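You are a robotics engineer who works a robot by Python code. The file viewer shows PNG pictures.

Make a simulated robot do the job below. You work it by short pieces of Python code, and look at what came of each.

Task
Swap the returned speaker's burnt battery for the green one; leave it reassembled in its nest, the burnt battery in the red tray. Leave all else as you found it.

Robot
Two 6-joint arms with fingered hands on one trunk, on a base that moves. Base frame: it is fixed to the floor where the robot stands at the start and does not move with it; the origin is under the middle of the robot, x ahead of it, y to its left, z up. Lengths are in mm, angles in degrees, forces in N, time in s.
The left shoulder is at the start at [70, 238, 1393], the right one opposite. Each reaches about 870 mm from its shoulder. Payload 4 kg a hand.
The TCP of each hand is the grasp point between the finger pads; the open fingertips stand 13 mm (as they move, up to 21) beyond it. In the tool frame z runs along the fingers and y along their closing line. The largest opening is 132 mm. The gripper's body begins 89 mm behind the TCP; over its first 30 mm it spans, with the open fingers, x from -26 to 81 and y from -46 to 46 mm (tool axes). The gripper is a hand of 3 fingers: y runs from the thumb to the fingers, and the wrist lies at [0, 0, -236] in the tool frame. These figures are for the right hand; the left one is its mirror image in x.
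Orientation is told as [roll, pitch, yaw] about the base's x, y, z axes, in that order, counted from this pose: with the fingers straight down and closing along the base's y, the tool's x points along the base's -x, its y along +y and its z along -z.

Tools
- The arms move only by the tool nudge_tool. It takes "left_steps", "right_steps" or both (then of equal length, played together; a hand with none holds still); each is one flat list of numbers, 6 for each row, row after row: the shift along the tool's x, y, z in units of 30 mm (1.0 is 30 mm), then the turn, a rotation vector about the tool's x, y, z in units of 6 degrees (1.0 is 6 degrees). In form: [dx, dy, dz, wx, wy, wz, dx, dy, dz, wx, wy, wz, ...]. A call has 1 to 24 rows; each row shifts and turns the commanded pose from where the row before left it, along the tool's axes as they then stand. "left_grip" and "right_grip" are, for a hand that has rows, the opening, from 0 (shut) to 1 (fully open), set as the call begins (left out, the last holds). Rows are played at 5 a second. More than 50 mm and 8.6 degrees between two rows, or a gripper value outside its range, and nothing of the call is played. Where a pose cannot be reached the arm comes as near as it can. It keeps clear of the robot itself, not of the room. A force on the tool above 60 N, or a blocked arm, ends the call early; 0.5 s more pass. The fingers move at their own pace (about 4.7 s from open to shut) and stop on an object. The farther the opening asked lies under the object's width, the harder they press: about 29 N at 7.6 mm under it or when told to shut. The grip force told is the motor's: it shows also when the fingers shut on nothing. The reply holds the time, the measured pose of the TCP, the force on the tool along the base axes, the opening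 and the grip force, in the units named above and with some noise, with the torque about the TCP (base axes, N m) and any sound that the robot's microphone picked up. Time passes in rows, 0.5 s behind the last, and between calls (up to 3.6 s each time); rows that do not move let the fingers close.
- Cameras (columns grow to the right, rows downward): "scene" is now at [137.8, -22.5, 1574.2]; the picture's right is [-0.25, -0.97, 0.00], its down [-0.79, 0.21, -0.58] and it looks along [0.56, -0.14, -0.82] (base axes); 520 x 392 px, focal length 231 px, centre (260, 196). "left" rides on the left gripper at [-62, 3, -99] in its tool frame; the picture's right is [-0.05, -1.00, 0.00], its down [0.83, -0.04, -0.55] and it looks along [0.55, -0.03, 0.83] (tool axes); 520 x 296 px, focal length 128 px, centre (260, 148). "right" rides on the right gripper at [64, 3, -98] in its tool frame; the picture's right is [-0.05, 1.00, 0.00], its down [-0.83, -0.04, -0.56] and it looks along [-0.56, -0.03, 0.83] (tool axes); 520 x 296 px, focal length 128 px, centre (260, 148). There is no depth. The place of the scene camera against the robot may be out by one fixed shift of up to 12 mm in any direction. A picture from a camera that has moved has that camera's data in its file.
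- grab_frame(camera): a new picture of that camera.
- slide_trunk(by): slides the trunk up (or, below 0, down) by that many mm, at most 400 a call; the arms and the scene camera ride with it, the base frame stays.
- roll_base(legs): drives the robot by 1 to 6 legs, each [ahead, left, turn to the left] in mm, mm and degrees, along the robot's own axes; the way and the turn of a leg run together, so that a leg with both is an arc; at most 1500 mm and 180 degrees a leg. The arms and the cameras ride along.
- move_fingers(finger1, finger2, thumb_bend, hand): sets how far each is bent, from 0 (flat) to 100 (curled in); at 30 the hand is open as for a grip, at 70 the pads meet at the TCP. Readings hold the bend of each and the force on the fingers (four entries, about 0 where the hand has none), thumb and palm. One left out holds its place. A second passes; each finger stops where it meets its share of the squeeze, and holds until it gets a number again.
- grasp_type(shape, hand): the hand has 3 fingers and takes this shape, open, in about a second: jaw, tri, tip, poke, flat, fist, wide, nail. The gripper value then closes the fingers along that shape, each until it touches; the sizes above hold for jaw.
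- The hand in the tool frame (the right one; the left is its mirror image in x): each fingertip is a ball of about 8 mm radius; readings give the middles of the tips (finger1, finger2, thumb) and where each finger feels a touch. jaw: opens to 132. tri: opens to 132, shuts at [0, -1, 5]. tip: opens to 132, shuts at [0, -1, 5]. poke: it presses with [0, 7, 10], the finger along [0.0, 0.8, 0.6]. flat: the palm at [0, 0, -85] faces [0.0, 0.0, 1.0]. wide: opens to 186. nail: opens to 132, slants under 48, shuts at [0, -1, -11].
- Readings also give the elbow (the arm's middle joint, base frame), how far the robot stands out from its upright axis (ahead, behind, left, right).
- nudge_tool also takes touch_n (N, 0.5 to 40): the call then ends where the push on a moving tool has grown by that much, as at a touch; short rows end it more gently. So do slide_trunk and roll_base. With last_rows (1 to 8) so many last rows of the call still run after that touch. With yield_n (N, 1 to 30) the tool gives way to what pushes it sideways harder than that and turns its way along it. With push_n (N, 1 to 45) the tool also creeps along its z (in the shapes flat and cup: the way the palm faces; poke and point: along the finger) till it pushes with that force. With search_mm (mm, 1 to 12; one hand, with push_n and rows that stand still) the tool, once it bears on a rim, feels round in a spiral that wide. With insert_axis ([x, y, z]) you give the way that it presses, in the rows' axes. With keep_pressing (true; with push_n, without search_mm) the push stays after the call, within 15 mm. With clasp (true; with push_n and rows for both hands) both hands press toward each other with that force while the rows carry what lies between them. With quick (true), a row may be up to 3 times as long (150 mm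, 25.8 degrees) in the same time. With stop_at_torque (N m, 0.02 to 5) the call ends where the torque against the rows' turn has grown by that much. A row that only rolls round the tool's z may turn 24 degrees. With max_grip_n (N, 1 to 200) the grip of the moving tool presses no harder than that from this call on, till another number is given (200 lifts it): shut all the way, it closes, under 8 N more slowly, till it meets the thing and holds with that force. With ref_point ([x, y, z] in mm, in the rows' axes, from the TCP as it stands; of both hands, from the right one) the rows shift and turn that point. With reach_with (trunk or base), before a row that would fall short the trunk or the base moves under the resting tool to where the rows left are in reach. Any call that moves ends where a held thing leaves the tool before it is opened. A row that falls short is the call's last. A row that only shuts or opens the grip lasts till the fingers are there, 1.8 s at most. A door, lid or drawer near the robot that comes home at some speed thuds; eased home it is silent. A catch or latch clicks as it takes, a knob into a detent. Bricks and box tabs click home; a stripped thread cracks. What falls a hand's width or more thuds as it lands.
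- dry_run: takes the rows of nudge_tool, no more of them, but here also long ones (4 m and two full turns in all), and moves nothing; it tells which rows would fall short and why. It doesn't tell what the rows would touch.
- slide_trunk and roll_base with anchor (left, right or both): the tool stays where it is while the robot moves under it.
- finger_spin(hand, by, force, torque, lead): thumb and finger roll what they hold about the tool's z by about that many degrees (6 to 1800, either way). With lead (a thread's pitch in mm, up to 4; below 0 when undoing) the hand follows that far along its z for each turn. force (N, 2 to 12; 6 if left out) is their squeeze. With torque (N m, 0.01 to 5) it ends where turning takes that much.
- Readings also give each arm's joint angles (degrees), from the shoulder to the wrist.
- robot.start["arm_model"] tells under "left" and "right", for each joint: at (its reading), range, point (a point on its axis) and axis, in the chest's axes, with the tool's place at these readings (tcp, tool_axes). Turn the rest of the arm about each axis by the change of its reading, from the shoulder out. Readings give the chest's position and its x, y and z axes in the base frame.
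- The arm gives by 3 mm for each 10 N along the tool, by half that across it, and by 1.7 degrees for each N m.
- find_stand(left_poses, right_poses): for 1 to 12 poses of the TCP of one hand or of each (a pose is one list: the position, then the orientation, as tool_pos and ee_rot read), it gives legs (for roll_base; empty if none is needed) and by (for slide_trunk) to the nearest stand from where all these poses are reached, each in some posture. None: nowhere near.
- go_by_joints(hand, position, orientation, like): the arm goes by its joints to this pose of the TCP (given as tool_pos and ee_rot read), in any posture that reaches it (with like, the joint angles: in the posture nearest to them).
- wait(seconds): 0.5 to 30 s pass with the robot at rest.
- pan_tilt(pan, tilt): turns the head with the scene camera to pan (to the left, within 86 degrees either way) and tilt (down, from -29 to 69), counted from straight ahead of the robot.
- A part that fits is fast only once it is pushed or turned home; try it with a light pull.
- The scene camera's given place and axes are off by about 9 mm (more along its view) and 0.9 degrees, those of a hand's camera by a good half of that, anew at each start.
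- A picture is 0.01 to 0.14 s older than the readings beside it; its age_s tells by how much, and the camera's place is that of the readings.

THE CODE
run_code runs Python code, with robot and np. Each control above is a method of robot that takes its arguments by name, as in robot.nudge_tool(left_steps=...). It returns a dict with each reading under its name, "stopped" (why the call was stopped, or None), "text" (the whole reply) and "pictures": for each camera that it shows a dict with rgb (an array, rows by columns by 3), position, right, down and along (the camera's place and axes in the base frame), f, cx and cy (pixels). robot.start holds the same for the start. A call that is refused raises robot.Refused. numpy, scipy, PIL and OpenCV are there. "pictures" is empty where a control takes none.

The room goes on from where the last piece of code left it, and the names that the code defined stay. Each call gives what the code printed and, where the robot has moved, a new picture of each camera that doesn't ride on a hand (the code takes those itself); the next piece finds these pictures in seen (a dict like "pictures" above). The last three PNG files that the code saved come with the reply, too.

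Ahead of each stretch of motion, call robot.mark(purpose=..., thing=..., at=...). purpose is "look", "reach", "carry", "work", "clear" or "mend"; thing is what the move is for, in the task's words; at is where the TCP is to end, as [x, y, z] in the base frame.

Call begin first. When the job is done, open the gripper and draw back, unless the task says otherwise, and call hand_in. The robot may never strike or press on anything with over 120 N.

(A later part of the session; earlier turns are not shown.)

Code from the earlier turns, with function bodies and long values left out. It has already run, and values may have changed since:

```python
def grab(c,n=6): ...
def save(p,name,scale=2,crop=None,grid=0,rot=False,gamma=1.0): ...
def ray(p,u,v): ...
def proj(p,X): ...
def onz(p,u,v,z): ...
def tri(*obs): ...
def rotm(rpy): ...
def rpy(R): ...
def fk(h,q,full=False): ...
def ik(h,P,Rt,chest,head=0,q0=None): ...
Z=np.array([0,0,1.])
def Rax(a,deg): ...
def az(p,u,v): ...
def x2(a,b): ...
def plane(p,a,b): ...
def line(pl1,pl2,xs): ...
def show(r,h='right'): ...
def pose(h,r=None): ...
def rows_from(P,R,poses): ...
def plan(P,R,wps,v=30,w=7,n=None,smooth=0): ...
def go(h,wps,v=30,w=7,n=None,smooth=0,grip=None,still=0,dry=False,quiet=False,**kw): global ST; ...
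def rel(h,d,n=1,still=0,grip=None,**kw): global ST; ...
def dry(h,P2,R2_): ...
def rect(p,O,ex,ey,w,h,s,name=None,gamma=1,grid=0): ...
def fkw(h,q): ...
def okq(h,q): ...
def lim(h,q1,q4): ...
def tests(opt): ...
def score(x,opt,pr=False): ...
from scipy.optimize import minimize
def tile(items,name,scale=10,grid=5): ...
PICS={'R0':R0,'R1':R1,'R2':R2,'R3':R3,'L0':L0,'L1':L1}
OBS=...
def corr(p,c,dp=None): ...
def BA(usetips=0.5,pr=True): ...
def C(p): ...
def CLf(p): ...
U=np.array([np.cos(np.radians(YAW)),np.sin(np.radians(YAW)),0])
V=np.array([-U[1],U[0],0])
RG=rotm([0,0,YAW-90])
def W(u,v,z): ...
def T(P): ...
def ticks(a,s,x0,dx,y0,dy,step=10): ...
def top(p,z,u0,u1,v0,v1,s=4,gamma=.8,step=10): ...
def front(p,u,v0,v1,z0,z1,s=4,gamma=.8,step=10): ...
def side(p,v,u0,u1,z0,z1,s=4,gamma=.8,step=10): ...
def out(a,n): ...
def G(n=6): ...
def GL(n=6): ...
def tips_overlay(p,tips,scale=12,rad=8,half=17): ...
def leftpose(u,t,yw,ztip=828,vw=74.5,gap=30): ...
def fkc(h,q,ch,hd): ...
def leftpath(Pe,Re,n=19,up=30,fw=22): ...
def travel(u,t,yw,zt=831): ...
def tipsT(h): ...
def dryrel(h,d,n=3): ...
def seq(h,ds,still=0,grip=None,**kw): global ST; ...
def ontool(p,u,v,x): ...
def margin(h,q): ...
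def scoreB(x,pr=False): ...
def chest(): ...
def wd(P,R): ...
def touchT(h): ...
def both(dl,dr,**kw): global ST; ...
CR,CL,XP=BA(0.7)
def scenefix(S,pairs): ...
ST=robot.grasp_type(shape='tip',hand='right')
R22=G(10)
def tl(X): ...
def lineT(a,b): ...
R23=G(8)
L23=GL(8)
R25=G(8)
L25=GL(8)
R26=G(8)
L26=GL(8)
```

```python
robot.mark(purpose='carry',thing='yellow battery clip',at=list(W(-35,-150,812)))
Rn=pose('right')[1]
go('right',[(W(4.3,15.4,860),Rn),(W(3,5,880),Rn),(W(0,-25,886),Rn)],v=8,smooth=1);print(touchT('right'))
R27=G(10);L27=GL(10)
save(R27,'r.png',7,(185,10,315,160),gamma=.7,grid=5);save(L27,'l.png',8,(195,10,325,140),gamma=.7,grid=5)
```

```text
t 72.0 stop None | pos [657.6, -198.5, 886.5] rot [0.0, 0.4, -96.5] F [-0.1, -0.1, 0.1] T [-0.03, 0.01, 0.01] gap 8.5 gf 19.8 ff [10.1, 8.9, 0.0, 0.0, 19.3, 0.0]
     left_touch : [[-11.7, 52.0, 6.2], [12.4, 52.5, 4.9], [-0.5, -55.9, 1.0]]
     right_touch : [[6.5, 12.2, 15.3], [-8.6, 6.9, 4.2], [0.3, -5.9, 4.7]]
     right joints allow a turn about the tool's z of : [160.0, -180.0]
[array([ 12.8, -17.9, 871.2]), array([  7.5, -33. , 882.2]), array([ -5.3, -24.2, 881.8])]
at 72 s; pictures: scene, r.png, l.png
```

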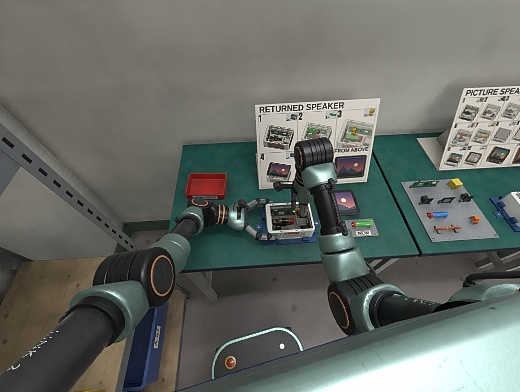

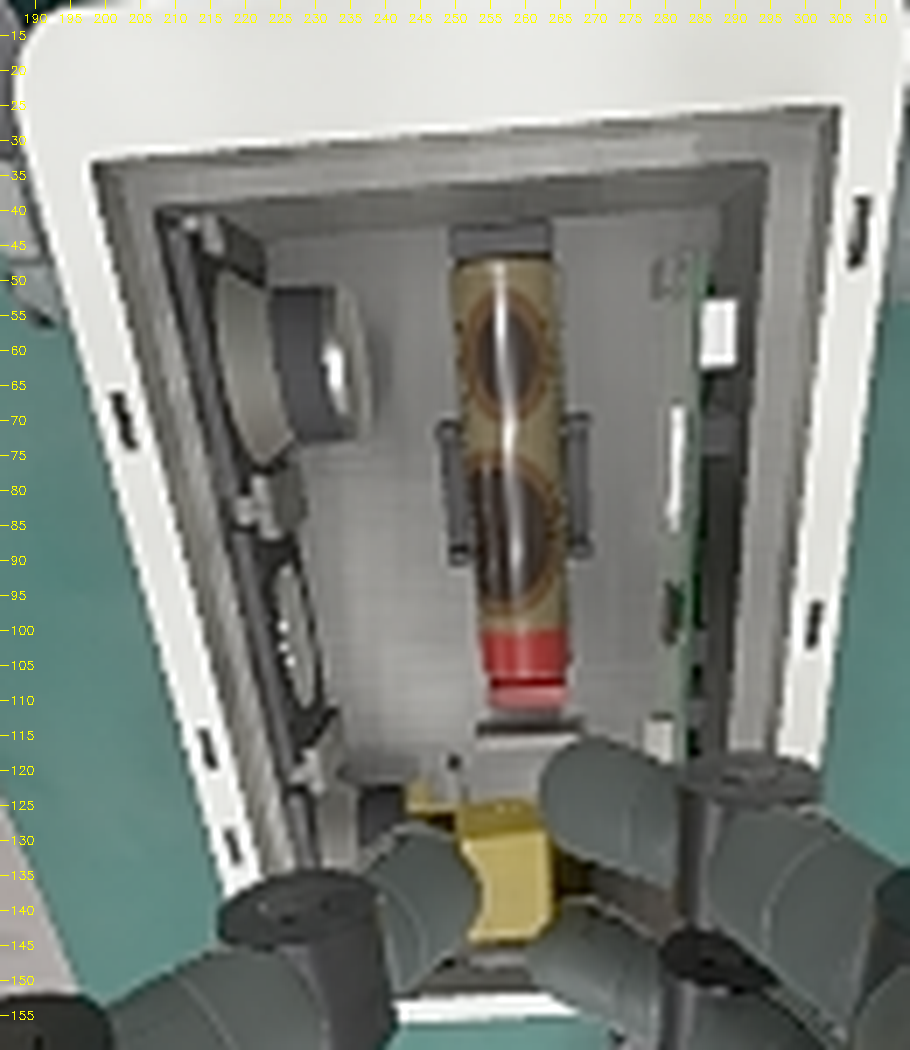

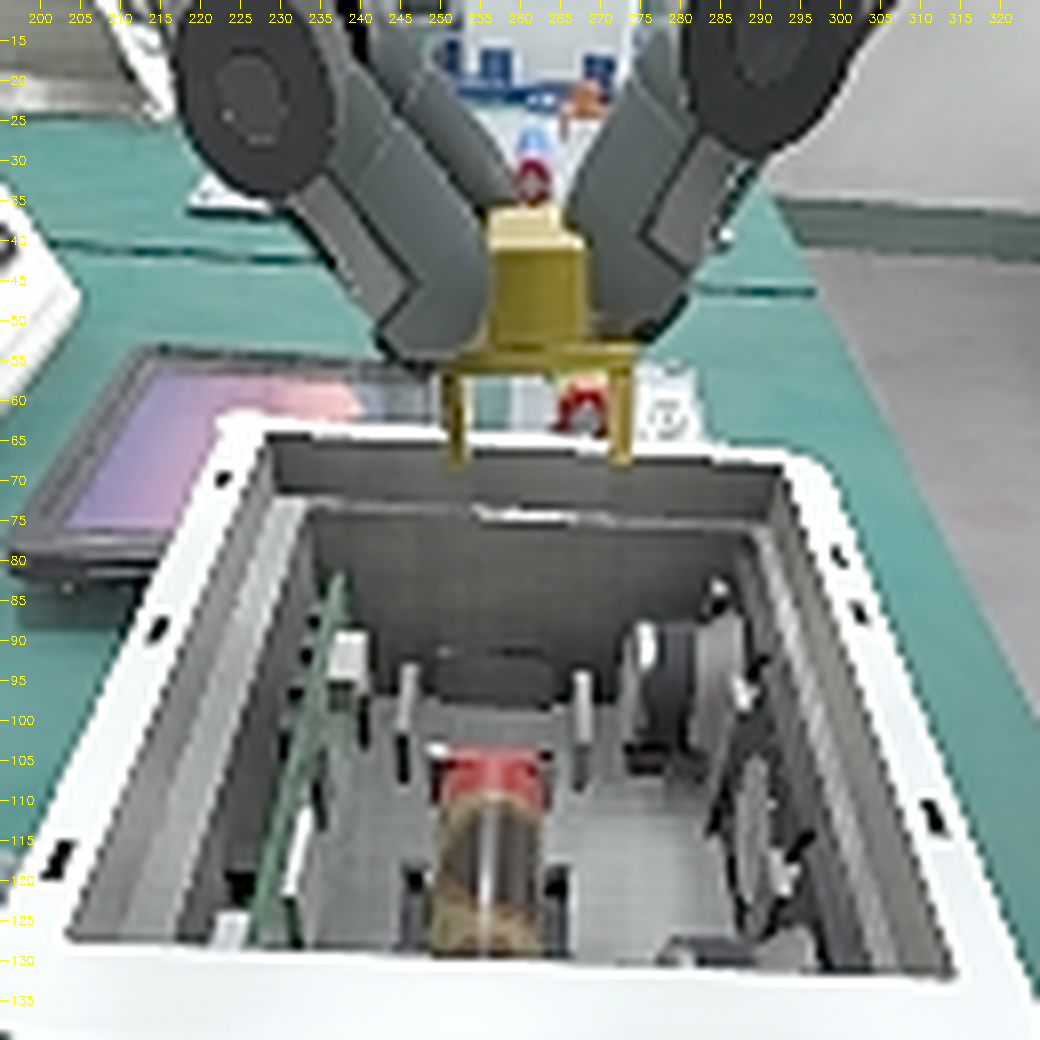

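```python
go('right',[(W(-28,-125,880),RG),(W(-35,-150,855),RG),(W(-35,-150,817),RG)],v=20,smooth=1.5)
seq('right',[-2.5*Z]*7,touch_n=1.5);print(T(pose('right')[0]),touchT('right'))
CLIP_PARK=pose('right');R28=G(6);L28=GL(12);S28=grab('scene',10)
save(R28,'r.png',7,(195,70,325,190),gamma=.7,grid=5);save(L28,'l.png',12,(205,62,315,137),gamma=.7,grid=5)
```

```text
t 74.3 stop None | pos [607.2, -320.7, 817.7] rot [0.0, -0.3, -96.6] F [-0.3, 0.5, -0.4] T [-0.02, 0.02, 0.01] gap 7.2 gf 19.2 ff [14.7, 5.6, 0.0, 0.1, 15.7, 0.0]
     left_touch : [[-12.4, 51.9, 5.8], [12.6, 52.2, 5.4], [0.4, -56.1, 0.8]]
     right_touch : [[9.1, 6.2, 4.6], [-5.7, 6.0, 4.2], [2.2, -6.4, 4.8]]
     right joints allow a turn about the tool's z of : [150.0, -180.0]
t 76.0 stop stopped in row 6 (right hand): the force on the tool changed by as much as was asked; the commanded pose now lies on the row's line, as far along as the tool got | pos [606.6, -318.5, 806.9] rot [0.1, -0.2, -96.6] F [-0.6, -0.5, 0.7] T [0.02, 0.01, 0.0] gap 7.1 gf 22.5 ff [19.6, 6.2, 0.0, 0.0, 17.7, 0.0]
     left_touch : [[-11.7, 52.3, 5.9], [12.0, 51.6, 4.9], [-0.2, -56.3, 0.9]]
     right_touch : [[9.1, 5.9, 5.9], [-5.4, 4.7, 3.3], [2.4, -7.6, 6.8]]
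     right joints allow a turn about the tool's z of : [150.0, -180.0]
     stopped in row 6 (right hand) : the force on the tool changed by as much as was asked; the commanded pose now lies on the row's line, as far along as the tool got
[ -36.3 -149.6  806.9] [array([ -30.3, -140.5,  801. ]), array([ -31.5, -155. ,  803.6]), array([ -43.8, -147.2,  800.1])]
at 76 s; pictures: scene, r.png, l.png
```

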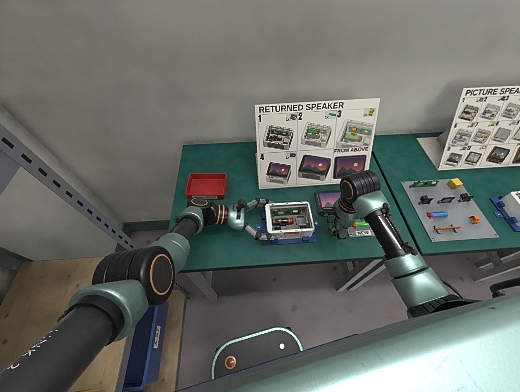

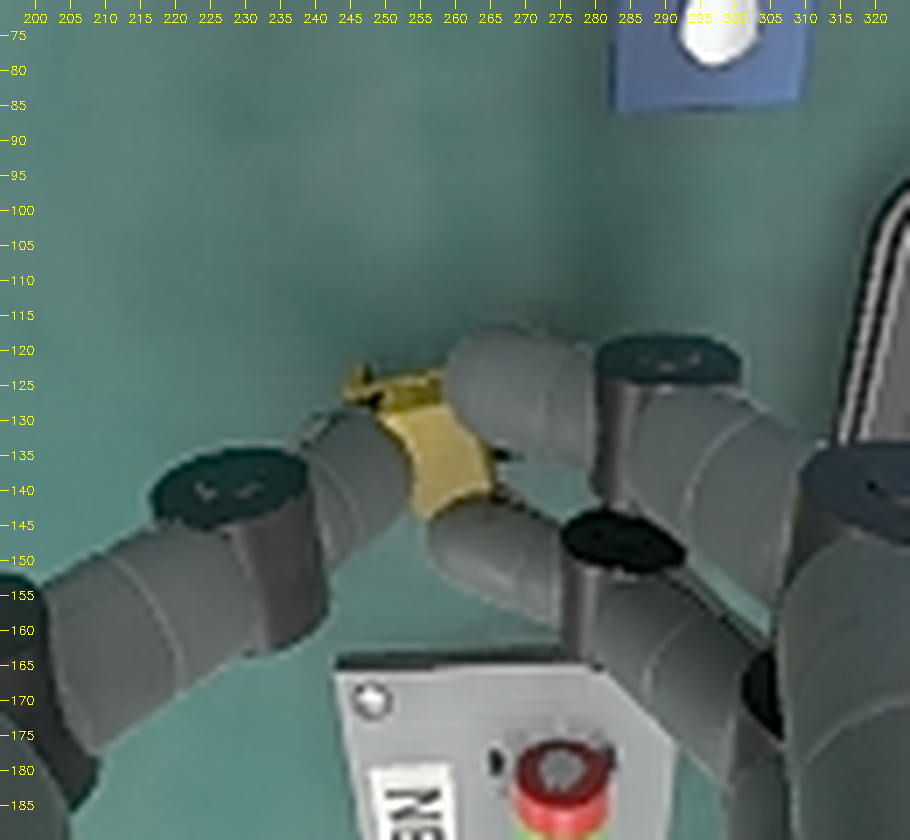

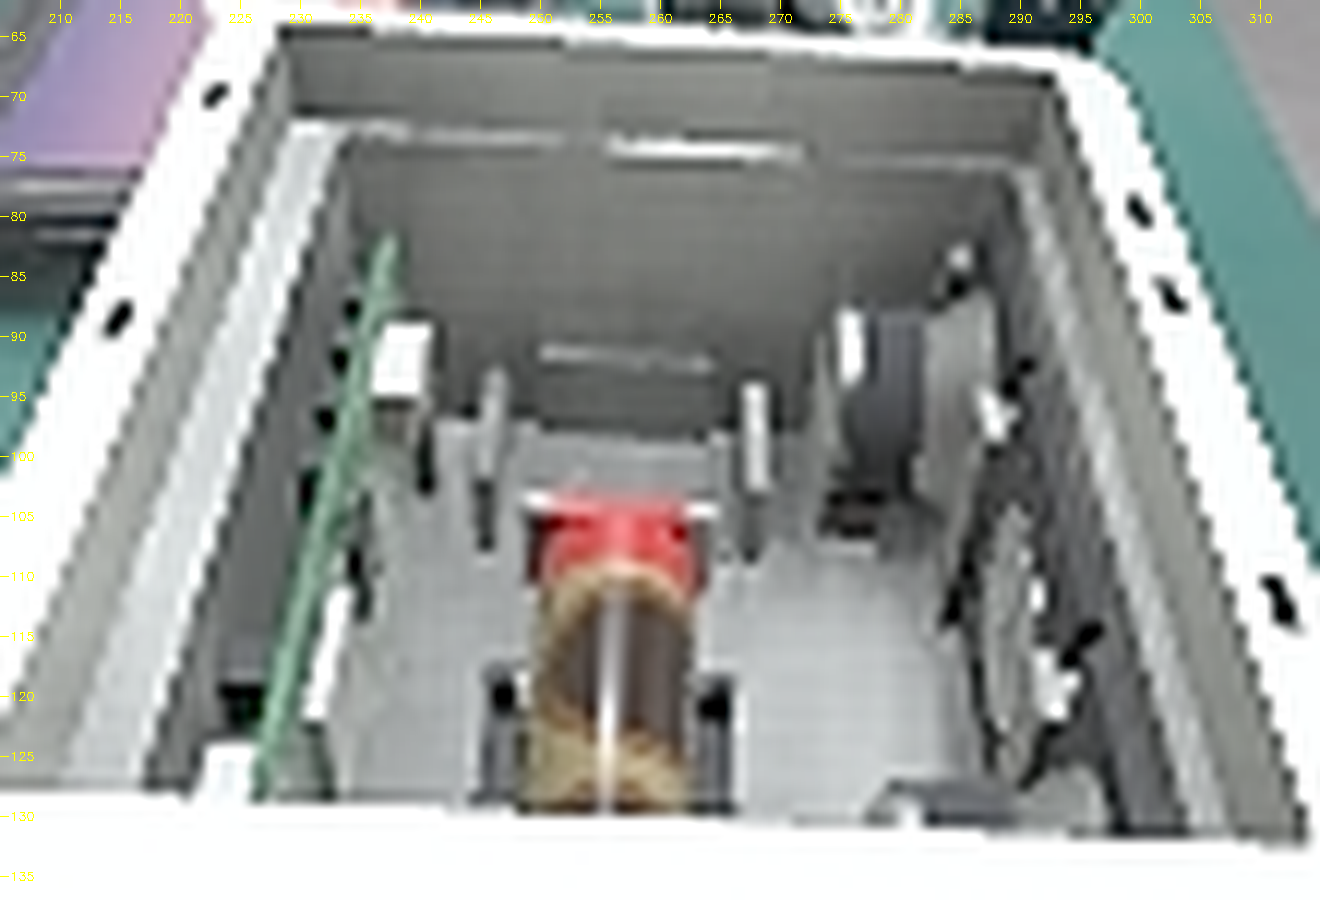

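```python
def t3(n,*o):
    X,e=tri(*o);print(n,T(X),e);return X
q22,q23,q27,l28,l23=C(R22),C(R23),C(R27),CLf(L28),CLf(L23)
t3('bat top at red',(q27,259.7,100.0),(l28,256,108.8),(q22,254.6,91.6),(q23,258.3,142.5))
t3('pcb right top',(l28,237.2,81.5),(q23,282.3,175.5))
t3('pcb left top',(q22,280.3,30.8),(q27,285.5,46),(q23,286,92.5))
t3('ledge FR',(l28,232.7,73.8),(q23,287.8,187.3))
t3('ledge NR',(l28,289,77),(q23,226,189))
t3('rim FR',(l28,228,64.5),(q23,293.8,195.5))
t3('rim NR',(l28,292.5,68.3),(q23,221.7,196.2))
t3('post far R',(l28,246.7,118),(q27,268,88.7));t3('post near R',(l28,264.7,118.3),(q27,250.7,90))
t3('floor fence',(l28,245.3,108),(q27,273.2,117.5),(q22,268,110))
P,R=R23['tool']
for n,a,b in [('f1 dist',(296.3,121.3),(218.3,98)),('f1 mid',(332.5,141.5),(188,54.5)),('th dist',(220.7,139.5),(286.2,90.7))]:
    X,e=tri((q23,*a),(l23,*b));print(n,R.T@(X-P),e)
def onplane(p,u,v,P0,n):
    o,d=ray(p,u,v);return o+d*((P0-o)@n)/(d@n)
for n,uv,x in [('f1 dist',(218.3,98),20.3),('f1 mid',(188,54.5),21),('th dist',(286.2,90.7),9.3),('th mid',(321,55.5),10),('f1 ball in',(246.7,109.5),12),('f1 nail',(233.3,115.5),12),('f1 back',(226.3,106.3),12),('f1 back2',(210,91.5),12),('f1 back3',(193,69),12),('th in',(264.3,103),0),('th nail',(278.7,111),0),('th back',(283.5,100),0),('th back2',(296,87),0),('th back3',(314,70.5),0),('th pad',(281,76),0)]:
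    print(n,R.T@(onplane(l23,*uv,P+R[:,0]*x,R[:,0])-P))
out(np.vstack([front(scenefix(S28,[(XP['screwL'],(258.5,227.3)),(XP['screwR'],(316.2,223.5))]),32,-75,75,785,860,6)]),'a.png')
```

```text
bat top at red [  5.   -5.  816.2] [array([0.5, 1.3]), array([ 0.7, -0.1]), array([-0.3, -1.2]), array([ 0.4, -0.3])]
pcb right top [ 34.  -49.9 827.9] [array([ 0.5, -0. ]), array([ 0.6, -0.1])]
pcb left top [ 34.7  48.9 815.2] [array([-0.1, -1.5]), array([-0.3,  1.7]), array([ 0.4, -0.3])]
ledge FR [ 43.4 -73.9 827.5] [array([0.8, 0. ]), array([ 0.9, -0.1])]
ledge NR [-43.4 -70.4 829.6] [array([ 0.7, -0.2]), array([ 0.8, -0.3])]
rim FR [ 49.6 -77.2 838.8] [array([0.8, 0. ]), array([ 0.9, -0.1])]
rim NR [-45.1 -67.3 843.3] [array([ 0.9, -0.4]), array([ 1. , -0.4])]
post far R [ 16.4   8.9 811.8] [array([0.6, 0. ]), array([ 0.6, -0.1])]
post near R [ -6.1   8.6 812.5] [array([ 0.3, -0. ]), array([ 0.3, -0. ])]
floor fence [ 23.3 -36.6 793.2] [array([ 0.2, -0. ]), array([-0.5,  0.3]), array([ 0.6, -0.3])]
f1 dist [ 19.7  31.  -13.4] [array([ 0.8, -0.1]), array([0.7, 0.1])]
f1 mid [ 19.8  44.  -44. ] [array([ 2.4, -0.2]), array([2. , 0.6])]
th dist [  9.4 -27.5 -18. ] [array([ 0.1, -0. ]), array([ 0.1, -0. ])]
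f1 dist [ 20.3  31.4 -13.9]
f1 mid [ 21.   44.6 -44.7]
th dist [  9.3 -27.4 -17.9]
th mid [ 10.  -46.7 -45.9]
f1 ball in [12.   8.3  2.3]
f1 nail [12.  22.6 10.7]
f1 back [12.  28.2 -0.1]
f1 back2 [ 12.   40.3 -14.6]
f1 back3 [ 12.   48.8 -32.3]
th in [ 0.  -9.3  1.8]
th nail [  0.  -26.2  10.8]
th back [ -0.  -28.9  -3. ]
th back2 [  0.  -38.  -17.2]
th back3 [ -0.  -49.4 -32.2]
th pad [  0.  -22.  -26.1]
scene shift [ 2.2 -2.3] [array([-0. ,  0.1]), array([ 0. , -0.1])]
at 76 s; pictures: a.png
```

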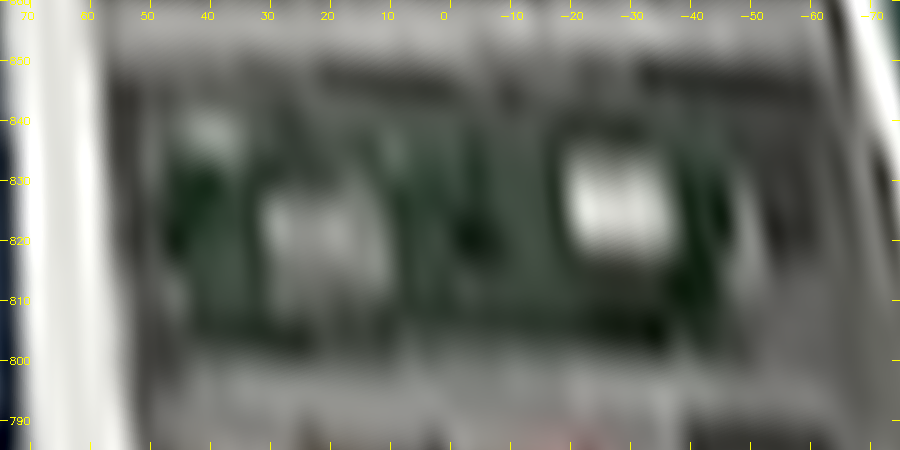

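```python
BOX={'farwall':(47,55,-75,75,790,843.7),'nearwall':(-54,-45.5,-75,75,790,843.7),'leftwall':(-54,55,58,75,790,843.7),'rightwall':(-54,55,-75,-69.5,790,843.7),
'farledge':(41,55,-75,75,790,833),'nearledge':(-54,-41.5,-75,75,790,833),'pcb':(32.5,34.5,-50,48,790,830),'chip':(31,33,-11,0,815,825),'usb':(29.5,33,9,29,810,823),'conn':(26.6,33,-37,-21,817,826.5),
'magL':(-40,-19.5,26,47,806,828),'magR':(-40,-19.5,-53,-32,806,828),'rad':(-42,-36,-30,22,790,824),'postF':(14.5,18.5,6,26,790,807),'postN':(-8.5,-4.5,6,26,790,807),
'lipF':(14.5,18.5,6,8.5,790,812),'lipN':(-8.5,-4.5,6,8.5,790,812),'lipF2':(14.5,18.5,24,26.5,790,812),'lipN2':(-8.5,-4.5,24,26.5,790,812),'stop':(-3,13,-21,-17.5,790,814.5),'stopL':(-3,13,49.5,54,790,814.5),'floor':(-54,55,-75,75,785,795),'fence':(-13,24,-62,-30,790,807)}
BX=np.array(list(BOX.values()));BN=list(BOX)
def sdf(p,r):
    c=(BX[:,0::2]+BX[:,1::2])/2;h=(BX[:,1::2]-BX[:,0::2])/2
    d=np.abs(p[:,None]-c)-h;return np.linalg.norm(np.maximum(d,0),axis=2)+np.minimum(d.max(2),0)-r[:,None]
def chain(tip,o1,o2,nail):
    tip=np.array(tip,float);a=tip+o1;b=tip+o2
    p=np.vstack([np.linspace(tip,a,9),np.linspace(a,b,12),tip+nail+[4.5,0,0],tip+nail-[4.5,0,0]]);r=np.r_[np.full(9,8.),np.full(12,8.7),0.5,0.5];return p,r
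MT=np.array([U,V,Z])
def RT(th,ph,ps): return Rax([0,1,0],ph)@Rax([1,0,0],ps)@Rax([0,0,1],th)@MT@RG
AX=np.array([5,807.7])
def graspeval(x,fx):
    th,ph,ps,g,u,v,z=x;R=RT(th,ph,ps)
    pf,rf=chain((fx,g/2+8,5),np.array([0,15.2,-18.6]),np.array([0,28.3,-49.3]),np.array([0,-1,10]))
    pt,rt=chain((0,-g/2-9,4),np.array([0,-10,-22]),np.array([0,-29.2,-50]),np.array([0,-2,10]))
    pf=pf@R.T+[u,v,z];pt=pt@R.T+[u,v,z]
    D=np.r_[sdf(pf,rf).min(0),sdf(pt,rt).min(0)]
    cs=[];ns=[];ds=[]
    for b in (pf[0],pt[0]):
        n=np.array([b[0]-AX[0],0,b[2]-AX[1]]);d=np.linalg.norm(n);n/=d;ds.append(d);ns.append(n);cs.append(b-8*n)
    l=cs[0]-cs[1];l/=np.linalg.norm(l)
    return np.degrees(np.arccos(min(l@ns[0],-l@ns[1]))),np.array(ds)-17,D,pf[0],pt[0]
def search(th0,fx,clr=0.5,thb=40,psb=25):
    x0=np.array([th0,-8,0,15,5,-5,818.]);b=RT(th0,-8,0)@np.array([fx/2,0,0]);x0[4:6]-=b[:2]
    s=minimize(lambda x:graspeval(x,fx)[0]**2/100,x0,method='SLSQP',bounds=[(th0-thb,th0+thb),(-30,30),(-psb,psb),(0,40),(-20,30),(-30,30),(805,835)],
      constraints=[dict(type='eq',fun=lambda x:graspeval(x,fx)[1]),dict(type='ineq',fun=lambda x:np.r_[graspeval(x,fx)[2]-clr,graspeval(x,fx)[3][1]+13,graspeval(x,fx)[4][1]+13])],options=dict(maxiter=200))
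    a,e,D,bf,bt=graspeval(s.x,fx);print(th0,fx,s.success,s.x,'angle',round(a,1),'f',bf,'t',bt,[(('f','t')[i//len(BN)],BN[i%len(BN)],round(D[i],1)) for i in np.argsort(D)[:4]]);return s.x
for th0,fx in [(150,12),(210,-12),(-30,12),(30,-12)]:
    search(th0,fx);search(th0,fx,-1)
```

```text
150 12 True [155.3  -6.4  -1.   12.1   5.6   0.2 818.6] angle 22.5 f [-11.5  -4.9 811.8] t [ 19.7  -6.2 816.3] [('t', 'chip', np.float64(0.5)), ('f', 'nearwall', np.float64(0.5)), ('t', 'pcb', np.float64(0.6)), ('f', 'rad', np.float64(1.2))]
150 12 True [156.9  -6.6   4.   13.6   5.7   0.2 817.1] angle 15.2 f [-11.9  -4.7 809.6] t [ 20.6  -5.7 814.4] [('f', 'nearwall', np.float64(-1.0)), ('t', 'pcb', np.float64(-1.0)), ('t', 'chip', np.float64(-0.9)), ('f', 'rad', np.float64(-0.2))]
210 -12 True [204.7  -6.4   1.   12.1   5.6  -9.4 818.6] angle 22.5 f [-11.5  -4.3 811.8] t [ 19.7  -3.1 816.3] [('t', 'chip', np.float64(0.5)), ('f', 'nearwall', np.float64(0.5)), ('t', 'pcb', np.float64(0.6)), ('f', 'rad', np.float64(1.2))]
210 -12 True [203.1  -6.6  -4.   13.6   5.7  -9.1 817.1] angle 15.2 f [-11.9  -4.2 809.6] t [ 20.6  -3.2 814.4] [('f', 'nearwall', np.float64(-1.0)), ('t', 'pcb', np.float64(-1.0)), ('t', 'chip', np.float64(-0.9)), ('f', 'rad', np.float64(-0.2))]
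-30 12 True [-27.3 -11.2  -1.9   9.7   0.4 -10.2 820.4] angle 31.2 f [ 18.   -5.6 818.6] t [-10.8  -4.  813.9] [('t', 'nearwall', np.float64(0.5)), ('f', 'pcb', np.float64(0.5)), ('f', 'chip', np.float64(1.2)), ('t', 'lipN', np.float64(2.4))]
-30 12 True [-25.5 -11.4   1.5  11.2   0.8 -10.2 818.8] angle 26.1 f [ 18.9  -5.1 817.5] t [-11.3  -3.8 812.5] [('f', 'pcb', np.float64(-1.0)), ('t', 'nearwall', np.float64(-1.0)), ('f', 'chip', np.float64(-0.2)), ('t', 'lipN', np.float64(2.2))]
30 -12 True [ 27.5 -11.2   1.8   9.7   0.4   0.2 820.4] angle 31.2 f [ 18.   -4.4 818.6] t [-10.8  -6.1 813.9] [('f', 'pcb', np.float64(0.5)), ('t', 'nearwall', np.float64(0.5)), ('f', 'chip', np.float64(1.2)), ('f', 'lipF', np.float64(4.3))]
30 -12 True [ 25.5 -11.4  -1.5  11.2   0.8   0.2 818.8] angle 26.1 f [ 18.9  -4.9 817.5] t [-11.3  -6.2 812.5] [('f', 'pcb', np.float64(-1.0)), ('t', 'nearwall', np.float64(-1.0)), ('f', 'chip', np.float64(-0.2)), ('t', 'nearledge', np.float64(3.2))]
at 76 s; pictures: none, as the robot has not moved
```

```python
def RW(th,ph,ps): return MT.T@RT(th,ph,ps)
RB=RW(156,-6.5,1)
robot.mark(purpose='clear',thing='yellow battery clip',at=list(W(-36,-150,840)))
seq('right',[0*Z]*3+[4*Z,10*Z,16*Z],grip=20/132,max_grip_n=16)
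R29=G(8)
robot.mark(purpose='reach',thing='burnt battery',at=list(W(5.6,0.2,818.5)))
ST=robot.move_fingers(finger1=65.5,finger2=100,thumb_bend=65.5,hand='right');show(ST);print(ST['right_fingertips'],ST['right_bend'])
wps=[(W(-22,-105,872),RW(60,-2,0)),(W(3,-10,875),RW(145,-6,1)),(W(5.6,0.2,858),RB)]
go('right',wps,v=20,w=8,smooth=2,dry=True)
R30=G(6);save(R29,'r0.png',7,(195,50,325,170),gamma=.7,grid=5);save(R30,'r.png',2.5,gamma=.7,grid=20)
```

```text
t 79.1 stop None | pos [607.4, -317.9, 834.3] rot [0.1, -0.2, -96.6] F [-0.1, 0.3, 0.3] T [0.01, 0.0, 0.01] gap 20.8 gf 0.2 ff [0.0, 0.0, 0.0, 0.0, 0.0, 0.1]
     left_touch : [[-13.2, 52.1, 6.2], [12.8, 52.0, 5.0], [-0.1, -55.3, -0.3]]
     right joints allow a turn about the tool's z of : [150.0, -190.0]
t 80.4 stop None | pos [607.2, -318.1, 834.2] rot [0.1, -0.2, -96.6] F [0.8, 0.2, 0.0] T [0.02, -0.01, -0.01] gap 21.5 gf 0.1 ff [0.1, 0.1, 0.0, 0.0, 0.0, 0.0]
     left_mean force : [-2.15, 2.63, 4.63]
     left_touch : [[-11.8, 52.0, 5.9], [12.0, 52.0, 5.9], [0.3, -56.0, -0.8]]
     right_mean force : [0.08, -0.14, -0.11]
[[12.3, 16.0, 4.9], [-12.4, -12.7, -10.1], [0.7, -17.5, 4.4]] [65.0, 82.0, 64.0]
20 every row is in reach
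right fingertips at the last pose, as now bent (base frame): [[647.0, -178.0, 853.0], [682.0, -171.0, 872.0], [682.0, -185.0, 857.0]]
at 80 s; pictures: scene, r0.png, r.png
```

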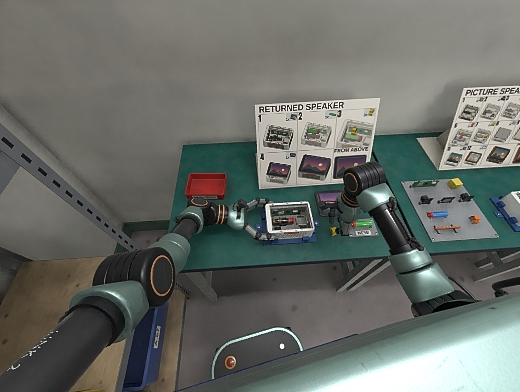

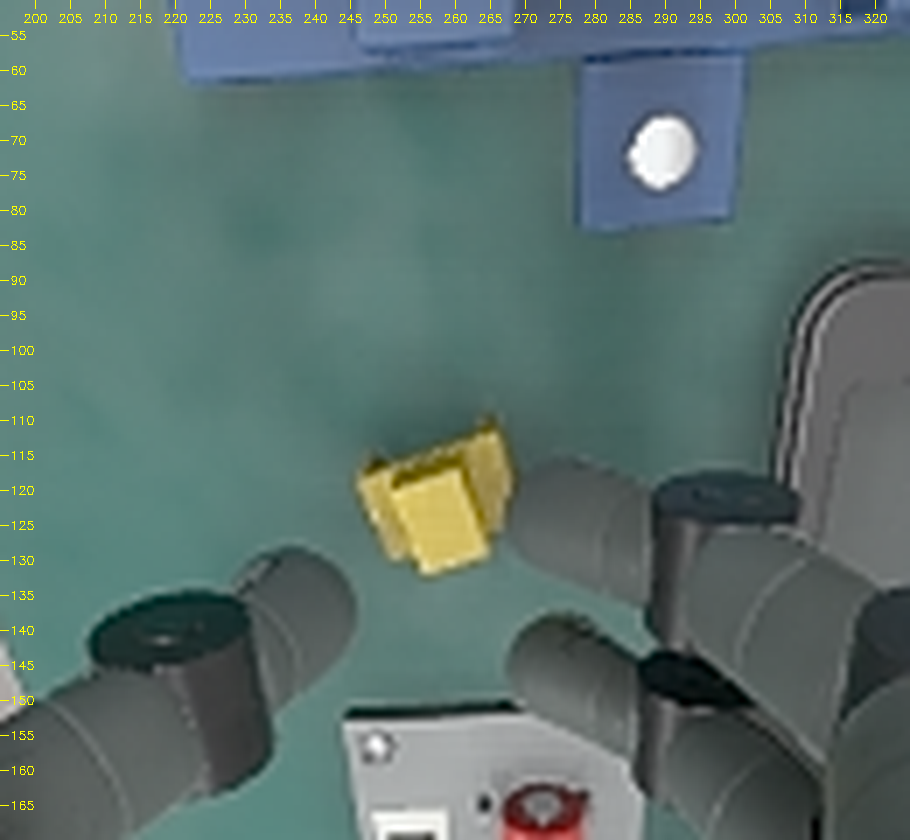

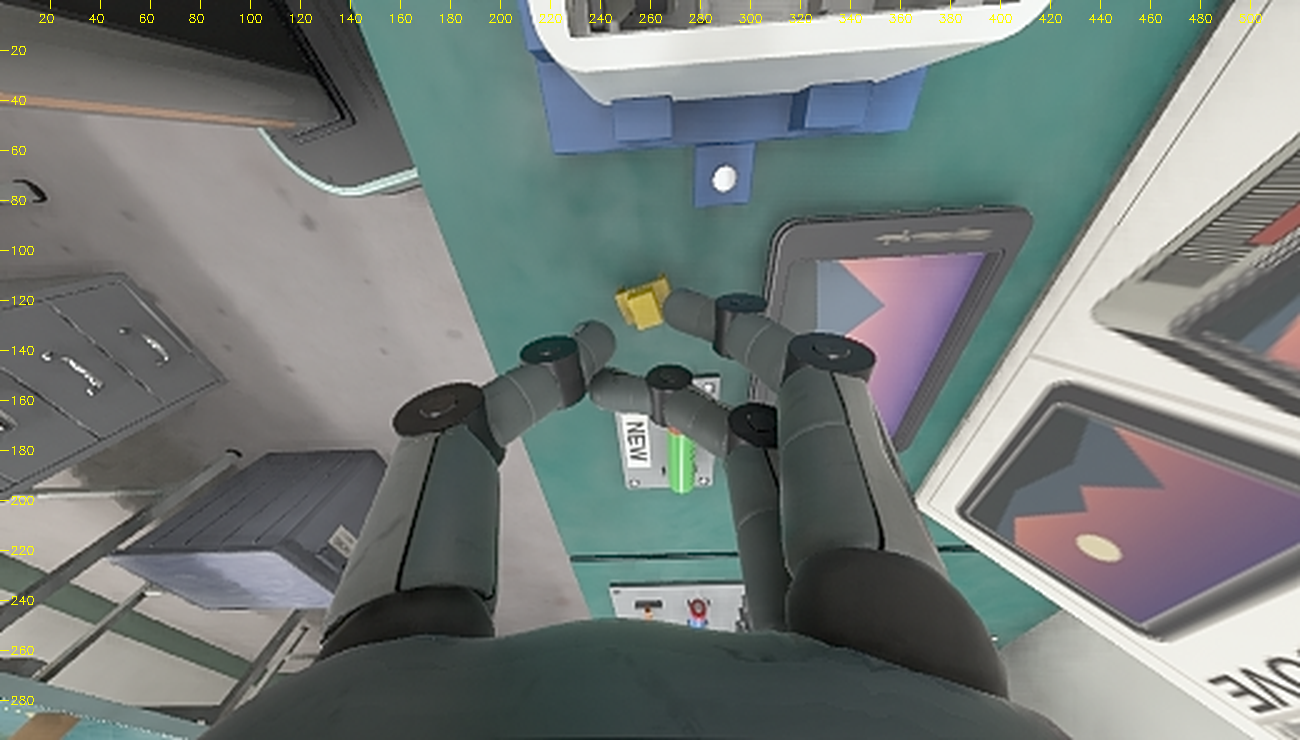

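```python
ST=robot.move_fingers(finger1=65.5,finger2=79,thumb_bend=65.5,hand='right');show(ST);print(ST['right_fingertips'],ST['right_bend'])
go('right',wps,v=20,w=8,smooth=2)
print(T(pose('right')[0]),tipsT('right'),rpy(RB),ST['right_joint angles'],ST['right_fingertips'])
R31=G(8);L31=GL(8)
save(R31,'r.png',6,(175,40,345,200),gamma=.7,grid=10);save(L31,'l.png',7,(175,15,345,140),gamma=.7,grid=10)
```

```text
t 81.3 stop None | pos [607.3, -318.1, 834.2] rot [0.1, -0.2, -96.6] F [-0.1, -0.6, -0.4] T [0.01, -0.02, 0.0] gap 20.6 gf 0.1 ff [0.0, 0.0, 0.1, 0.0, 0.1, 0.0]
     left_mean force : [-2.51, 2.67, 4.74]
     left_touch : [[-11.7, 51.7, 5.8], [12.5, 52.0, 4.9], [0.4, -55.9, 0.0]]
     right_mean force : [-0.05, -0.12, 0.16]
[[12.3, 16.0, 4.9], [-12.2, -6.9, -7.1], [0.7, -17.5, 4.4]] [65.0, 79.0, 65.0]
t 86.2 stop None | pos [666.5, -175.7, 859.4] rot [-5.2, -3.3, 59.4] F [0.3, 0.5, 0.0] T [0.01, 0.01, -0.05] gap 20.9 gf 0.0 ff [0.1, 0.0, 0.1, 0.0, 0.0, 0.1]
     left_touch : [[-12.0, 51.7, 6.0], [12.3, 52.1, 5.2], [-0.2, -55.5, -0.5]]
     right joints allow a turn about the tool's z of : [320.0, -20.0]
[  6.8  -0.8 859.4] [[-12.2  -5.4 852.4]
 [ 17.3   7.4 867.8]
 [ 22.9  -8.6 856.6]] [-5.5 -3.5 59.6] [8.4, -7.7, 0.0, 102.9, -8.1, -104.9, -146.9] [[12.3, 16.0, 4.9], [-12.2, -6.9, -7.1], [0.7, -17.5, 4.4]]
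at 86 s; pictures: scene, r.png, l.png
```

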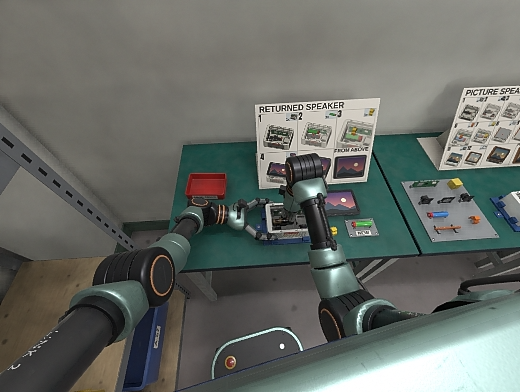

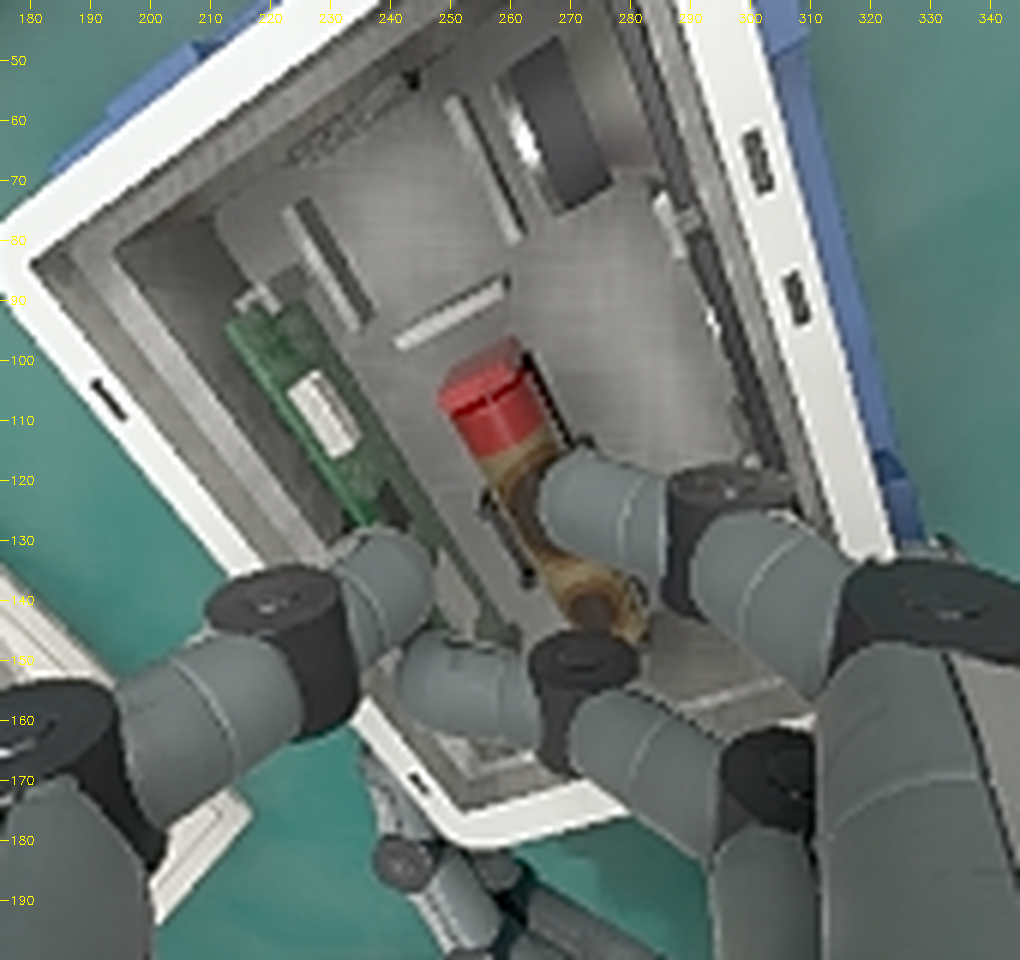

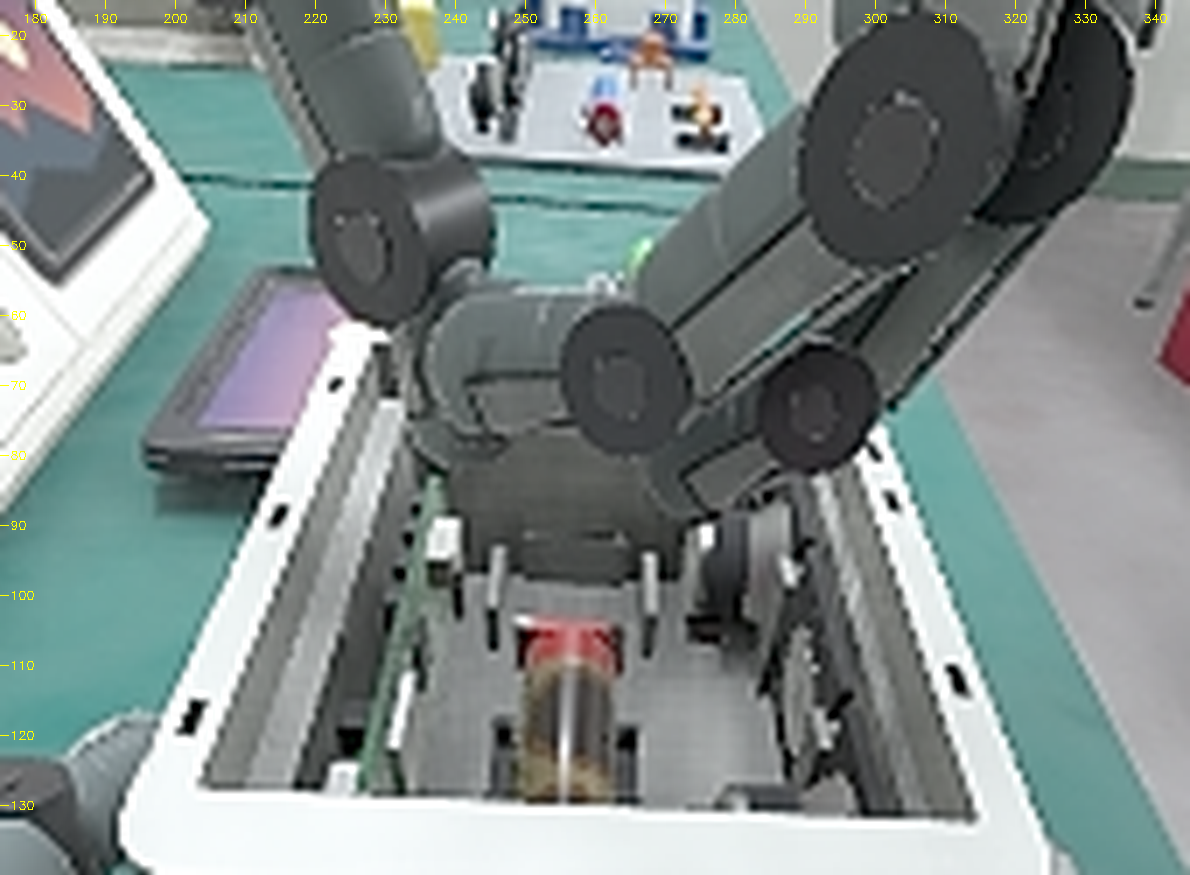

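```python
PICS.update(R22=R22,R23=R23,R27=R27,R31=R31,L28=L28)
OBS['L13'].pop('BL',None)
OBS['R22']=dict(hFL=(304.8,24.5),hFM=(298.1,88.8),hNL=(189.7,55.8),hN2=(205.3,109),hN3=(209.8,124.2),redtop=(254.4,91.6))
OBS['R23']=dict(hFL=(311.8,100.2),hNL=(193.2,124.8),hN3=(212.7,177.8),hFR=(298.5,183.8),rFL=(308.8,83.2),rNL=(186,91),pcbR=(282.3,175.5),redtop=(258.3,142.7),rFR=(293.8,195.5),lFR=(287.8,187.3))
OBS['R27']=dict(hFL=(307.9,43.1),hFM=(301.3,99.1),hNL=(202.7,70.1),hN2=(214.9,117),hN3=(218.3,130.9),rFL=(305,25),rNL=(198.1,33.1),redtop=(259.7,100.2))
OBS['R31']=dict(hN3=(301.5,67),hN2=(307.7,89.5),hFR=(193,106.5),hFL=(244.8,170.5),pcbR=(213.2,94.2),rFR=(180,83.7),lFR=(194.2,82),rFL=(252.2,175),redtop=(258.8,115.4))
OBS['L28']=dict(hFR=(222.9,70),hFM=(214.9,88.6),hN3=(300,79.4),hN2=(302.6,86.7),hNL=(311.4,112.3),hFL=(202.3,117.5),pcbR=(237.2,81.5),redtop=(256,108.8),rFR=(228,64.5),lFR=(232.7,73.8))
CR,CL,XP=BA(0.7)
print({k:T(v) for k,v in XP.items()})
out(np.vstack([top(C(R31),807.7,-55,55,-75,75,6),front(C(R31),32.5,-75,75,785,850,6)]),'a.png')
```

```text
R0 0.82 0.24
R1 0.96 0.27
R2 0.49 0.2
R3 0.28 0.15
L0 0.57 0.24
L1 0.82 0.39
R4 0.29 0.18
L13 2.24 0.72
L14 0.3 0.18
R20 0.12 0.07
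R22 0.29 0.12
R23 1.2 0.38
R27 0.33 0.14
R31 0.37 0.16
L28 0.47 0.22
tip [-0.7 -0.7 -0.8 -0.5]
tip [-0.9 -0.3  0. ]
R [-5.82  3.14 -4.63  0.16  0.17  0.07  0.04] +- [0.49 0.33 0.78 0.1  0.1  0.08 0.32] 
L [-0.64 -3.27 -4.79  0.43  0.49  0.19 -0.2 ]
BL [ 826.  -106.3  787.8]
hFL [ 715.7 -133.   842.3]
hFM [ 710.  -180.6  842.8]
hFR [ 704.9 -228.8  842.1]
hN2 [ 608.4 -184.6  842. ]
hN3 [ 606.5 -202.4  842.2]
hNL [ 613.9 -136.7  842.2]
lFR [ 693.1 -244.2  831.1]
nestNR [ 582.4 -254.   788.6]
pcbR [ 687.3 -226.4  827.9]
peak1 [ 669.9 -144.1  845.2]
peak2 [ 654.3 -180.3  844.7]
plFL [ 634.8 -379.4  788.5]
plFR [ 625.4 -465.1  787.8]
plNL [ 583.5 -374.3  787.5]
plNR [ 573.9 -457.8  789.2]
rFL [ 712.8 -120.3  841.6]
rFR [ 698.8 -248.5  841.8]
rNL [ 621.5 -110.2  843. ]
redtop [ 663.9 -180.   815.7]
screwL [670.3 -75.6 787.4]
screwR [ 648.  -274.1  787.4]
sun [ 665.9 -203.1  844.8]
tc [576.5 245.5 779.2]
valley1 [ 645.8 -164.4  844.9]
valley2 [ 629.5 -213.2  844.6]
{'BL': array([157.3,  86.5, 787.8]), 'hFL': array([ 50.8,  47.2, 842.3]), 'hFM': array([ 50.7,  -0.7, 842.8]), 'hFR': array([ 51.1, -49.2, 842.1]), 'hN2': array([-49.8, -16.4, 842. ]), 'hN3': array([-49.7, -34.3, 842.2]), 'hNL': array([-49.9,  31.8, 842.2]), 'lFR': array([ 41.1, -65.8, 831.1]), 'nestNR': array([-67.7, -88.3, 788.6]), 'pcbR': array([ 33.3, -48.8, 827.9]), 'peak1': array([  6.5,  30.9, 845.2]), 'peak2': array([ -4.7,  -6.8, 844.7]), 'plFL': array([  -1.3, -206.8,  788.5]), 'plFR': array([  -0.7, -293. ,  787.8]), 'plNL': array([ -52.8, -207.6,  787.5]), 'plNR': array([ -52.8, -291.7,  789.2]), 'rFL': array([ 46.5,  59.5, 841.6]), 'rFR': array([ 47.3, -69.4, 841.8]), 'rNL': array([-45.4,  59.1, 843. ]), 'redtop': array([  4.8,  -5.4, 815.7]), 'screwL': array([ -0.9,  99. , 787.4]), 'screwR': array([  -0.2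, -100.7,  787.4]), 'sun': array([  9.4, -28.1, 844.8]), 'tc': array([-131. ,  407.3,  779.2]), 'valley1': array([-15. ,   8. , 844.9]), 'valley2': array([-25.6, -42.3, 844.6])}
at 86 s; pictures: a.png
```

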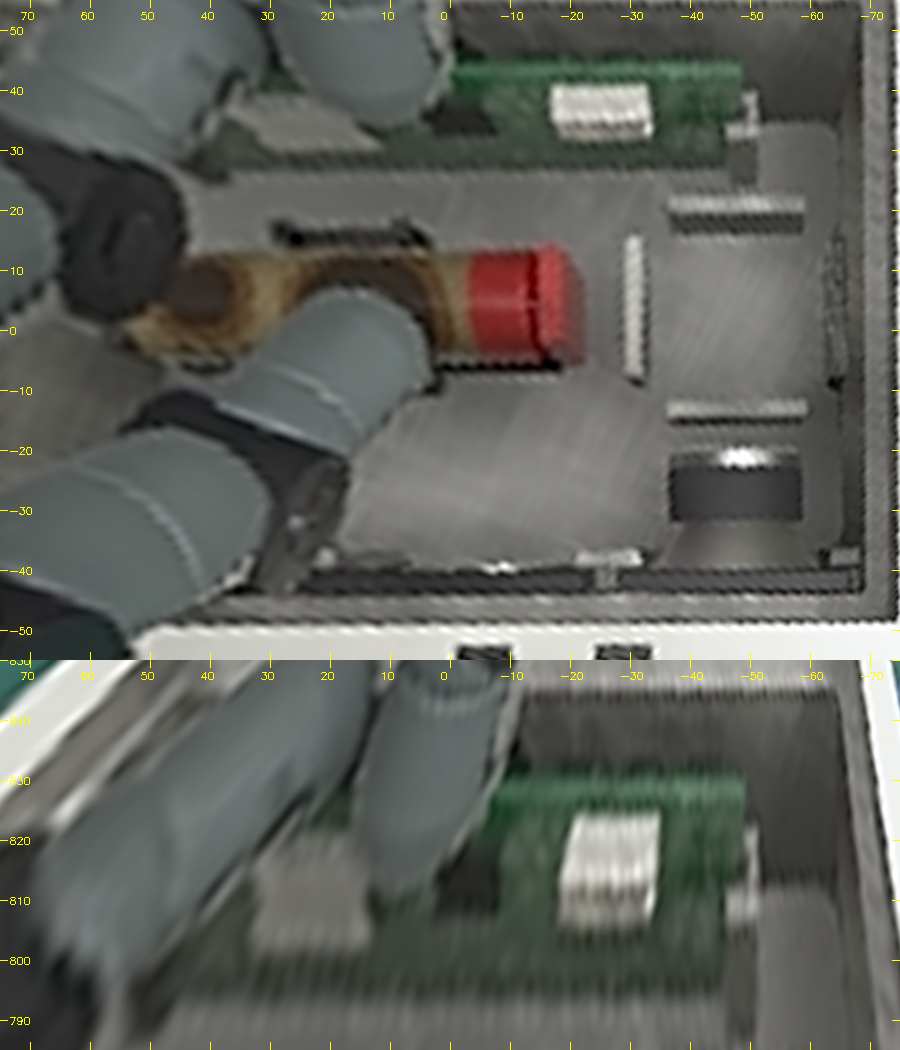

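```python
BX[:,4:]-=1.3;BX[BN.index('pcb'),5]=827.7;BX[BN.index('chip'),4:]=(810,819);BX[BN.index('usb'),4:]=(806,821);AX=np.array([4.8,806.7])
x=search(150,12,0.2,psb=2)
for u in (4.6,5.2,5.8):
  for z in (817,816,815):
    a,e,D,bf,bt=graspeval([156,-6.5,1,14.2,u,0.8,z],12);print(u,z,round(a),e,bf,bt,[(('f','t')[i//len(BN)],BN[i%len(BN)],round(float(D[i]),1)) for i in np.argsort(D)[:3]])
ST=robot.move_fingers(finger1=66.2,thumb_bend=66.2,hand='right');print(ST['right_fingertips'],ST['right_bend'])
go('right',[(W(5.3,0.8,826),RB)],v=8);print(T(pose('right')[0]),tipsT('right'))
R32=G(6);L32=GL(6)
save(R32,'r.png',7,(185,60,335,190),gamma=.7,grid=10);save(L32,'l.png',9,(195,45,325,140),gamma=.6,grid=10)
```

```text
150 12 True [155.8  -5.8  -2.   12.9   5.6   0.2 816.5] angle 19.0 f [-11.9  -5.  809.9] t [ 20.1  -6.3 814.2] [('t', 'pcb', np.float64(0.2)), ('f', 'nearwall', np.float64(0.2)), ('f', 'rad', np.float64(0.7)), ('t', 'chip', np.float64(1.2))]
4.6 817 21 [ 1.4 -0.2] [-13.4  -3.9 809.8] [ 19.7  -5.7 814.6] [('f', 'nearwall', -1.6), ('f', 'rad', -0.8), ('f', 'nearledge', -0.1)]
4.6 816 18 [ 1.3 -0.6] [-13.4  -3.9 808.8] [ 19.7  -5.7 813.6] [('f', 'nearwall', -2.0), ('f', 'rad', -1.3), ('f', 'nearledge', -0.5)]
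4.6 815 15 [ 1.2 -1. ] [-13.4  -3.9 807.8] [ 19.7  -5.7 812.6] [('f', 'nearwall', -2.5), ('f', 'rad', -1.7), ('f', 'nearledge', -1.1)]
5.2 817 20 [0.9 0.4] [-12.8  -3.9 809.8] [ 20.3  -5.7 814.6] [('f', 'nearwall', -1.0), ('f', 'rad', -0.3), ('t', 'pcb', 0.2)]
5.2 816 17 [ 0.7 -0.1] [-12.8  -3.9 808.8] [ 20.3  -5.7 813.6] [('f', 'nearwall', -1.4), ('f', 'rad', -0.7), ('t', 'pcb', -0.1)]
5.2 815 14 [ 0.6 -0.4] [-12.8  -3.9 807.8] [ 20.3  -5.7 812.6] [('f', 'nearwall', -2.0), ('f', 'rad', -1.1), ('f', 'nearledge', -0.6)]
5.8 817 20 [0.3 0.9] [-12.2  -3.9 809.8] [ 20.9  -5.7 814.6] [('f', 'nearwall', -0.5), ('t', 'pcb', -0.4), ('f', 'rad', 0.2)]
5.8 816 16 [0.1 0.5] [-12.2  -3.9 808.8] [ 20.9  -5.7 813.6] [('f', 'nearwall', -0.9), ('t', 'pcb', -0.7), ('f', 'rad', -0.2)]
5.8 815 13 [0.  0.1] [-12.2  -3.9 807.8] [ 20.9  -5.7 812.6] [('f', 'nearwall', -1.5), ('t', 'pcb', -1.0), ('f', 'rad', -0.6)]
[[12.5, 14.3, 5.6], [-12.2, -6.9, -7.1], [-0.3, -15.9, 4.6]] [66.0, 79.0, 66.0]
t 88.5 stop None | pos [665.8, -174.4, 827.0] rot [-5.5, -3.5, 60.0] F [0.3, -0.6, 0.0] T [-0.02, -0.01, 0.01] gap 17.8 gf 0.0 ff [0.0, 0.0, 0.1, 0.1, 0.1, 0.0]
     left_touch : [[-12.0, 52.1, 5.0], [11.8, 52.2, 4.6], [-0.4, -55.8, -0.1]]
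     right joints allow a turn about the tool's z of : [310.0, -20.0]
[  6.    0.4 827. ] [[-11.4  -5.2 819.3]
 [ 16.3   8.7 835.5]
 [ 21.1  -5.6 824. ]]
at 89 s; pictures: scene, r.png, l.png
```

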